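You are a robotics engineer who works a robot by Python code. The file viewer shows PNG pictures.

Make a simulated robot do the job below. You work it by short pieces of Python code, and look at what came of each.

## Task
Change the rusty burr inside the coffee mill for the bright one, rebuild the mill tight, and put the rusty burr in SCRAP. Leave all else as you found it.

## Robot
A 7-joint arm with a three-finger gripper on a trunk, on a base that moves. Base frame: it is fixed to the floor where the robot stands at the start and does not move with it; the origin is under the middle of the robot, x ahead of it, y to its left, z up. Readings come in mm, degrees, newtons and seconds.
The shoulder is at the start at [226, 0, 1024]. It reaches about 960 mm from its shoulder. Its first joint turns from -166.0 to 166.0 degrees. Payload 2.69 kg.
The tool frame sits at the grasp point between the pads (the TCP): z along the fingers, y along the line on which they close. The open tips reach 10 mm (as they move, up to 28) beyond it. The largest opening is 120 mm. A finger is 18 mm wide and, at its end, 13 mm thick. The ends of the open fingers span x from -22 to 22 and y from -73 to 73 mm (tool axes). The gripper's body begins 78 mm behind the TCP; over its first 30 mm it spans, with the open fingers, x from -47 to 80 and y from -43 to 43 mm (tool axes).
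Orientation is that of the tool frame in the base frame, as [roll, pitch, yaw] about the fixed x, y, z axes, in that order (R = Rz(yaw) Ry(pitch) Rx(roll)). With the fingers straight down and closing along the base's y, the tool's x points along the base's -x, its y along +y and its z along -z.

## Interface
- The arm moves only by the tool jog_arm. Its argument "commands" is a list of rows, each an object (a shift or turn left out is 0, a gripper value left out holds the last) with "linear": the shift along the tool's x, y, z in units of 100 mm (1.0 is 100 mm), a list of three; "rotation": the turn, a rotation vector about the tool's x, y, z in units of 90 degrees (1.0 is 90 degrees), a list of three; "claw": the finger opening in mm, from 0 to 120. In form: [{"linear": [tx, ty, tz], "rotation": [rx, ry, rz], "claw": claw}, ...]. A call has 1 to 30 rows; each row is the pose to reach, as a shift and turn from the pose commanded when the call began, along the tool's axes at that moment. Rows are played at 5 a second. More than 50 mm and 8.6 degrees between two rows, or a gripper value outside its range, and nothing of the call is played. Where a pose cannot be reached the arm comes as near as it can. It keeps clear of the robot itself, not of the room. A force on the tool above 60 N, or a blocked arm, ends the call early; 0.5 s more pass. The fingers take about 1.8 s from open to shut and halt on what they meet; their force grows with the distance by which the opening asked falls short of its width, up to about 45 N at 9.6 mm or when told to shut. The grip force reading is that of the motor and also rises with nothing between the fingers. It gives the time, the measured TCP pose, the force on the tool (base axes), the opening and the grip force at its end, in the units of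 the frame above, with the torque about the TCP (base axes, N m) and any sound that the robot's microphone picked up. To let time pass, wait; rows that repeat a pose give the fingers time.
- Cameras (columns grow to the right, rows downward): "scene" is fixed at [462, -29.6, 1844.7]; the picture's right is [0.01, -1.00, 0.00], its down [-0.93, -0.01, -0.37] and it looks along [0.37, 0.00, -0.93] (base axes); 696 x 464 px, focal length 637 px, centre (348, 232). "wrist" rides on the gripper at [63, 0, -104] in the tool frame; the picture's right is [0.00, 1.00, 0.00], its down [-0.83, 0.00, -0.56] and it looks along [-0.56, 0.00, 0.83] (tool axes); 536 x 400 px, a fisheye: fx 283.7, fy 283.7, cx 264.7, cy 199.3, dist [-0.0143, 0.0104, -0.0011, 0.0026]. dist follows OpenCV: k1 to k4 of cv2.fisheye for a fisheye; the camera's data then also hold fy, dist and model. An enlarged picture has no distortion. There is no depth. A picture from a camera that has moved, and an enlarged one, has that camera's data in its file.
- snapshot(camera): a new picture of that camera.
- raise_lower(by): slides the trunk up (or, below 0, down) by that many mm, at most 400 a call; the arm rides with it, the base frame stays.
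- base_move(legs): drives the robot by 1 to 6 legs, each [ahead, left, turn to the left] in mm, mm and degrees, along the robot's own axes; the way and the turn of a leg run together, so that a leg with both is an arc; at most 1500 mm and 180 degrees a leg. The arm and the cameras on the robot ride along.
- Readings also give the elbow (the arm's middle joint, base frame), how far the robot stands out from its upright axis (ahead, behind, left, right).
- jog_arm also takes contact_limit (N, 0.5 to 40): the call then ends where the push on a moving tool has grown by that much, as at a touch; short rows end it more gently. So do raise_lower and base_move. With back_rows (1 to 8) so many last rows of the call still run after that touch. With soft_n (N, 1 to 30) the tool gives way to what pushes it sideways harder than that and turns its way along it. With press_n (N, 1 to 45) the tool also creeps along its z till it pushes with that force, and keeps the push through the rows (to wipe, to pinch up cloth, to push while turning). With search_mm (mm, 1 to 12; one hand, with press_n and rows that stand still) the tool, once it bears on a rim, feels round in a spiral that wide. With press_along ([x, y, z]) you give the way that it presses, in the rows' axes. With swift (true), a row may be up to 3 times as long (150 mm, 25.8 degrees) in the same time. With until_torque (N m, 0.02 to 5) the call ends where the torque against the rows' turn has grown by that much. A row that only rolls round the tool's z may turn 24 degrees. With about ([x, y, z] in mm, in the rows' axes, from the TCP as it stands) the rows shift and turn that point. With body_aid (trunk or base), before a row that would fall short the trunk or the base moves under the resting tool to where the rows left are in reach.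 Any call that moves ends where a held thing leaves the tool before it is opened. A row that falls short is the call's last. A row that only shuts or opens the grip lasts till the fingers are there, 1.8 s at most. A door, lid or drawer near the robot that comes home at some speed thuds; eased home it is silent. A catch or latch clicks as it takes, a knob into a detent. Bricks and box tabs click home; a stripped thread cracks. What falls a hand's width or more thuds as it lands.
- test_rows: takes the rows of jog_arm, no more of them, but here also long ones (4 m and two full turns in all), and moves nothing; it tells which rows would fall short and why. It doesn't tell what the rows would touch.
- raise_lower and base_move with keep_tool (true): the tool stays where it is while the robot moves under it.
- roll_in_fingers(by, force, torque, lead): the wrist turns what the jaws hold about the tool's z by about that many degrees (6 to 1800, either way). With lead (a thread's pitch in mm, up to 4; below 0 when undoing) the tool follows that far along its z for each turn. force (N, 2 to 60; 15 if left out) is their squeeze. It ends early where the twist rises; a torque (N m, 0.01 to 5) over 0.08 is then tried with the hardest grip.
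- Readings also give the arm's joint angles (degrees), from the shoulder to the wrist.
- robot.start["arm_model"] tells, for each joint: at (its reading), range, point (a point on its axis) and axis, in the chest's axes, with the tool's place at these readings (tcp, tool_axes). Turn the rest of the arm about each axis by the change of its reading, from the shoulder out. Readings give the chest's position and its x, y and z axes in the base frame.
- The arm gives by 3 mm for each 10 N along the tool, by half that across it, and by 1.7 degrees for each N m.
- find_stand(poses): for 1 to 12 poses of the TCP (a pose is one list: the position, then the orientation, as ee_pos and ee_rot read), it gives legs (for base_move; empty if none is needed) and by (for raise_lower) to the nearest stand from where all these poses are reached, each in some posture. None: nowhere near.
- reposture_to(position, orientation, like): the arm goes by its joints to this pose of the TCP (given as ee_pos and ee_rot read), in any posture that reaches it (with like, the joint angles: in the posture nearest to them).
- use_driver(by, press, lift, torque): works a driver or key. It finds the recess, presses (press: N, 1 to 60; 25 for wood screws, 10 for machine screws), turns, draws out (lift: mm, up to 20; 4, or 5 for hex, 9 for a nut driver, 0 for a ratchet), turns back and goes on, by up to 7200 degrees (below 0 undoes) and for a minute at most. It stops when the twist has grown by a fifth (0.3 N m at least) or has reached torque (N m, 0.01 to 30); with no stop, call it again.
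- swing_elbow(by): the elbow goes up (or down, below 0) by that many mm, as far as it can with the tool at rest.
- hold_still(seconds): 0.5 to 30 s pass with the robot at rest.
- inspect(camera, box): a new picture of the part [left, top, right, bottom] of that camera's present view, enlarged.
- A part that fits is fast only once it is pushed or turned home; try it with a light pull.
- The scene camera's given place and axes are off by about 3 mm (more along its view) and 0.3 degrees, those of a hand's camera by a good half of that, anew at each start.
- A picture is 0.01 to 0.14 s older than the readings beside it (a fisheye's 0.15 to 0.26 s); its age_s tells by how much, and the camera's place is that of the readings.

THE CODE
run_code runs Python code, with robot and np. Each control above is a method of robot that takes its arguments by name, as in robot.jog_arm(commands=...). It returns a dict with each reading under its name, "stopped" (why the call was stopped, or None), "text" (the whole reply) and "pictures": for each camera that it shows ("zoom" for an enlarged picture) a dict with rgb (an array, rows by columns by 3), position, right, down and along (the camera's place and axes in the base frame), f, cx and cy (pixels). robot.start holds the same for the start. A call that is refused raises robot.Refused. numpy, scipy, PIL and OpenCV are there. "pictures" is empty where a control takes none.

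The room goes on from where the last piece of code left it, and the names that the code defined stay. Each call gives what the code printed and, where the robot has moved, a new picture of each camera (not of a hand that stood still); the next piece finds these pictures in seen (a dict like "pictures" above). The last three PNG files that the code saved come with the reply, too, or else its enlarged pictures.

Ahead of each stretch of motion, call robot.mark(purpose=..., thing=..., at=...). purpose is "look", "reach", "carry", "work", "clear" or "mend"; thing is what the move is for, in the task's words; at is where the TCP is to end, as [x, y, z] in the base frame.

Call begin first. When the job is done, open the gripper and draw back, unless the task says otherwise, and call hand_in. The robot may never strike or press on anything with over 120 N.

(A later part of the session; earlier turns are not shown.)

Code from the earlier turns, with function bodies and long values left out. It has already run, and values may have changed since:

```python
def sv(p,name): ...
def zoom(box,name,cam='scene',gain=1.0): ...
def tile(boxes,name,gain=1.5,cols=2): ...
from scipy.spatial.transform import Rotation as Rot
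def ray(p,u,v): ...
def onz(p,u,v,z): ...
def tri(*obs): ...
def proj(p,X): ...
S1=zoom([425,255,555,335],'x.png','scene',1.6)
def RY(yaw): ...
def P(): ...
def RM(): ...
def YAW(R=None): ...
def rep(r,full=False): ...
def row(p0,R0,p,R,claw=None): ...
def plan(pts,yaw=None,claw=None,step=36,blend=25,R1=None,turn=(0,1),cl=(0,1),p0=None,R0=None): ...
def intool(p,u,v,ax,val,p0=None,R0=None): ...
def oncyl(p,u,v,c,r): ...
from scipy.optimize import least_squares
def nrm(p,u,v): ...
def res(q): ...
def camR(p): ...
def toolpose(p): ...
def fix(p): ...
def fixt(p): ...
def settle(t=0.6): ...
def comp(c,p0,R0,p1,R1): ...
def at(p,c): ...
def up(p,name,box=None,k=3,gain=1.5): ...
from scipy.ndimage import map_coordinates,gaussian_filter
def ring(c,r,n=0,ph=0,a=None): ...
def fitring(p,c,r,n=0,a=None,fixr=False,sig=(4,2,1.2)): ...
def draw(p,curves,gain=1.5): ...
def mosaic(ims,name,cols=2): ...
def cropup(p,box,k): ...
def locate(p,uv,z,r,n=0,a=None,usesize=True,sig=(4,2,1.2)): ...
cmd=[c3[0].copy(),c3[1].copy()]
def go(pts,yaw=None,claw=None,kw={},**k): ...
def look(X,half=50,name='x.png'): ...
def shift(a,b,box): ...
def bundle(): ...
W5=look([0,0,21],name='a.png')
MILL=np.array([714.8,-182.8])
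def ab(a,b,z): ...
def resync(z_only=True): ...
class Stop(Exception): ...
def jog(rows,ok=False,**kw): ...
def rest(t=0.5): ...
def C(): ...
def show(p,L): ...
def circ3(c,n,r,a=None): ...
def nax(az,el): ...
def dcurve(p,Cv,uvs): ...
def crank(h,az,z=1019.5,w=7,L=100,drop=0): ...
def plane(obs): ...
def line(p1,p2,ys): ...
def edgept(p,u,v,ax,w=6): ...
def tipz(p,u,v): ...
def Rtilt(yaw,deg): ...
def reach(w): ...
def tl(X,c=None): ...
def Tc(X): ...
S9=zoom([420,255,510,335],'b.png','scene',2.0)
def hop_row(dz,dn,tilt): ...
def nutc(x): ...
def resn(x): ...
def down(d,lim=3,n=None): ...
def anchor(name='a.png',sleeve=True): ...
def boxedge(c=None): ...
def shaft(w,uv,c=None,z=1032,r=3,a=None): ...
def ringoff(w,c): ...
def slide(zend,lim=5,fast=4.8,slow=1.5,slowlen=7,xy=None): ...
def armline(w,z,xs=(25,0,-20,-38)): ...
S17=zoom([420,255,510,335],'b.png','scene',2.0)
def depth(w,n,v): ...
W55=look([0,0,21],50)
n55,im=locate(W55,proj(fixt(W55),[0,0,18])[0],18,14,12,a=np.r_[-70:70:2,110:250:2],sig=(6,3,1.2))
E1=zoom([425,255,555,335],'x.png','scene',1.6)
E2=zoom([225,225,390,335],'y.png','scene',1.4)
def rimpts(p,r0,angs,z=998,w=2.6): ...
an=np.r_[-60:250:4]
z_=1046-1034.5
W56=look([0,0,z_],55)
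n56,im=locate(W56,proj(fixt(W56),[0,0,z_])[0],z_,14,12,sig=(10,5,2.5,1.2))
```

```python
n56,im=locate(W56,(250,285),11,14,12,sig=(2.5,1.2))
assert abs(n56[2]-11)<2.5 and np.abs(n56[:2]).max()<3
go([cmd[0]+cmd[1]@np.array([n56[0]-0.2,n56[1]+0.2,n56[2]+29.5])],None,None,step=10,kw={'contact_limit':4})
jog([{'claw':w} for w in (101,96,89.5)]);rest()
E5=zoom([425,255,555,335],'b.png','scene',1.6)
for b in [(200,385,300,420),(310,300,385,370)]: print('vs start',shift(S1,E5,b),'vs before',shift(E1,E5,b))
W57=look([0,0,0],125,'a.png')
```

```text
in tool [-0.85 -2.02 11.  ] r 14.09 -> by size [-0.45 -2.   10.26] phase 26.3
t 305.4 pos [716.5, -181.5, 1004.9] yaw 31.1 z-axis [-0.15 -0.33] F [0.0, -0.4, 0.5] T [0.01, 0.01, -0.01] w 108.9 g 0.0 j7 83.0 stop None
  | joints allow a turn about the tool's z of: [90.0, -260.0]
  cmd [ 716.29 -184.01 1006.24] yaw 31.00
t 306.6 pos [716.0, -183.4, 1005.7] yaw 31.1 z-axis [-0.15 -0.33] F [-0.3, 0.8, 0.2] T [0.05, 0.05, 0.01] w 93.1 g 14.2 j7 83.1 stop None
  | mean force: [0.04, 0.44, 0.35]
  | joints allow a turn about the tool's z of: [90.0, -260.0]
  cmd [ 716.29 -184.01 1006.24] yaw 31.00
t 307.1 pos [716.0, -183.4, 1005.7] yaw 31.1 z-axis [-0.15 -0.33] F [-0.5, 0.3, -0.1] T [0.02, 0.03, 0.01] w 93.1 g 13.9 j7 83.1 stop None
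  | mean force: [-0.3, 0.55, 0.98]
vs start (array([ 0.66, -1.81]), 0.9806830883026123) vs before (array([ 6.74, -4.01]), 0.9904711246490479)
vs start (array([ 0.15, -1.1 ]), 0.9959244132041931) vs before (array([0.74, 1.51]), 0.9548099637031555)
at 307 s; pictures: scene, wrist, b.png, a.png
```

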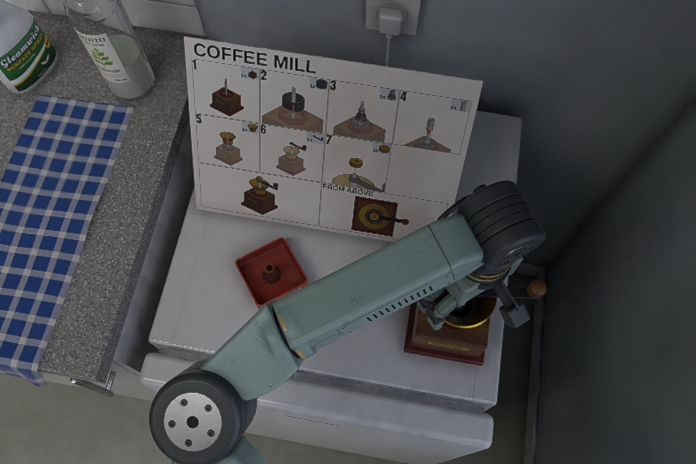

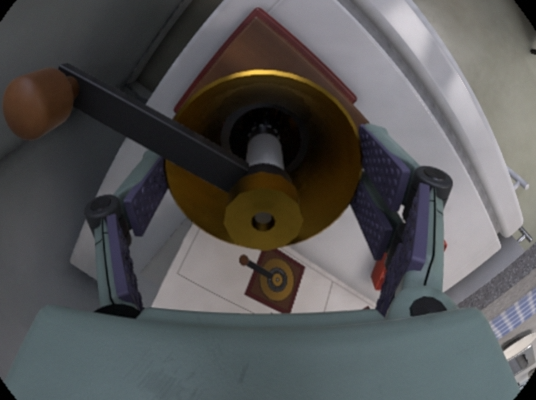

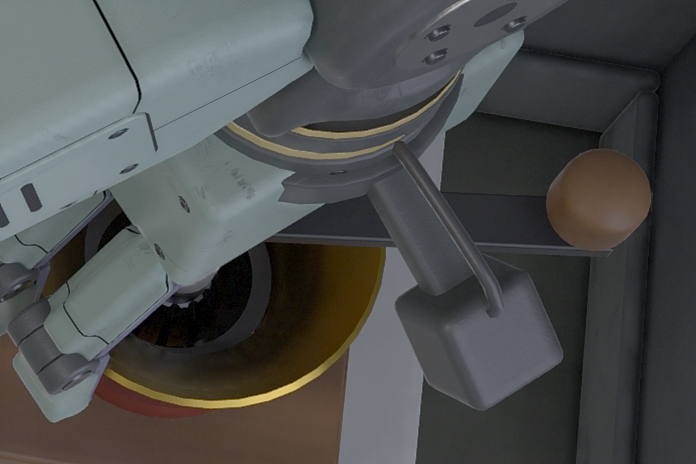

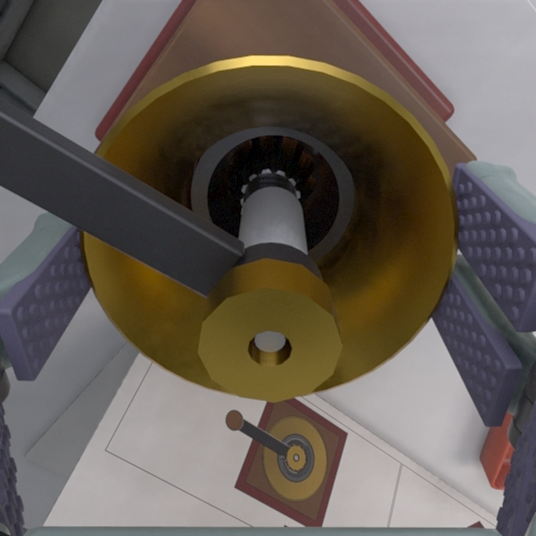

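```python
robot.mark(purpose='clear',thing='coffee mill',at=[480,-250,1110])
jog([{'claw':110}])
go([np.r_[cmd[0][:2],1112],[480,-250,1110]],0,None,blend=28,step=38,turn=(0.4,1));rest()
E1=zoom([425,255,555,335],'x.png','scene',1.6)
E2=zoom([225,225,560,375],'y.png','scene',1.4)
print('hopper start',rimpts(S1,47.2,an),'end',rimpts(E1,47.2,an),'nut',shift(S1,E1,(200,165,250,210)))
E3=look(tl(np.r_[MILL,975]),42,'a.png')
```

```text
t 307.9 pos [716.0, -184.0, 1005.5] yaw 31.1 z-axis [-0.15 -0.33] F [0.2, 0.4, -0.3] T [-0.01, 0.02, -0.02] w 110.3 g 0.1 j7 83.1 stop None
  | mean force: [-0.36, 0.05, -0.06]
  | joints allow a turn about the tool's z of: [90.0, -260.0]
  cmd [ 716.29 -184.01 1006.24] yaw 31.00
t 310.7 pos [480.1, -248.3, 1111.7] yaw -0.0 z-axis [-0.2 -0.2] F [0.2, 0.2, 0.0] T [0.01, 0.0, 0.0] w 110.3 g 0.0 j7 78.1 stop None
  | joints allow a turn about the tool's z of: [100.0, -250.0]
  cmd [ 480. -250. 1110.] yaw 0.00
t 311.2 pos [480.4, -248.3, 1111.6] yaw -0.0 z-axis [-0.4 -0.2] F [0.0, -0.3, -0.2] T [0.0, 0.02, 0.0] w 110.3 g 0.0 j7 78.1 stop None
  | mean force: [-0.05, 0.16, 0.24]
hopper start (array([-0.5 ,  0.47, 47.26]), np.float64(0.0960286787221385)) end (array([-0.01,  0.25, 47.25]), np.float64(0.08055853721945638)) nut (array([-0.16,  0.05]), 0.9516906142234802)
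at 311 s; pictures: scene, wrist, x.png, y.png, a.png
```

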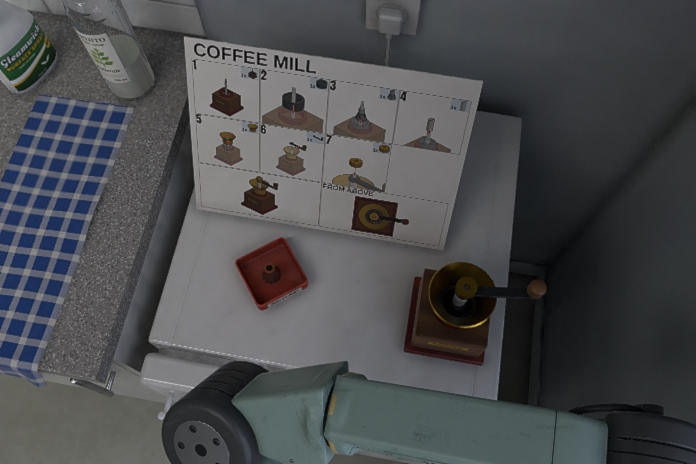

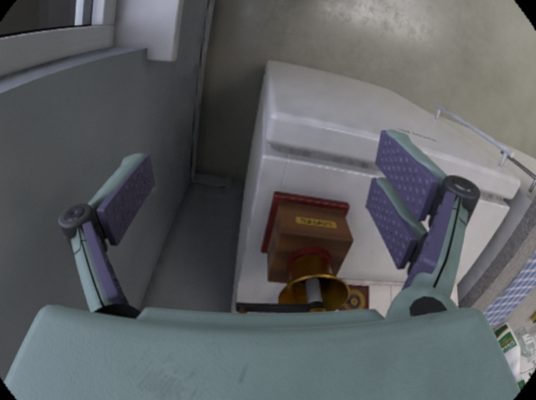

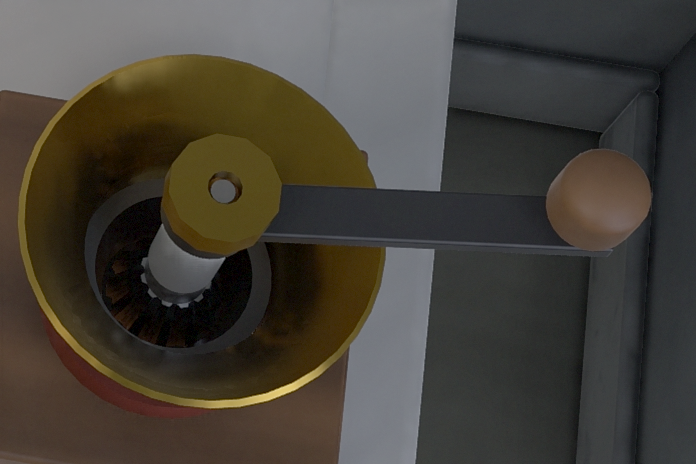

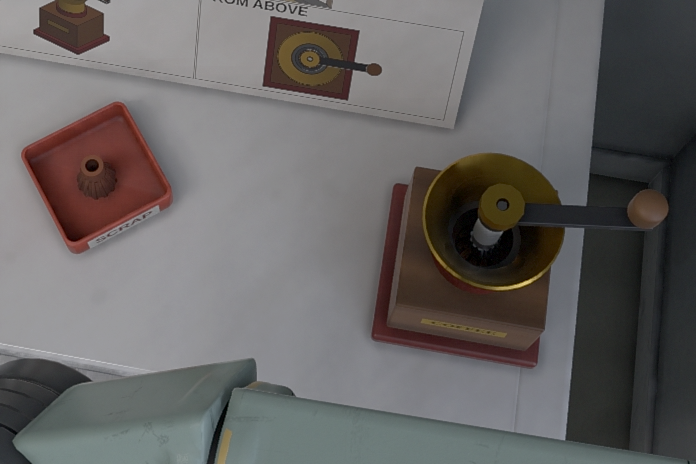

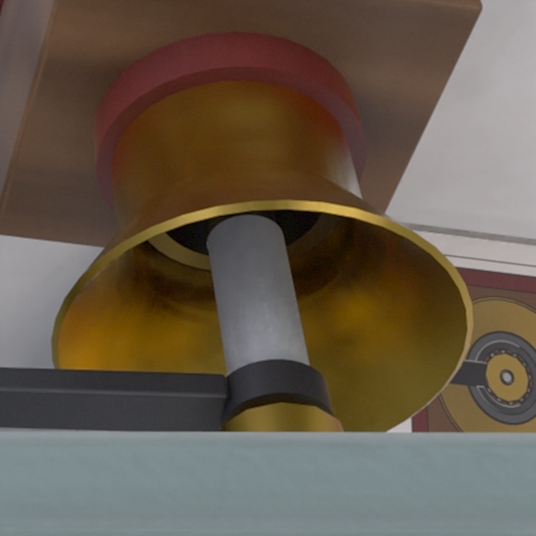

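Request:
hand_in()

```text
Handed in.
```

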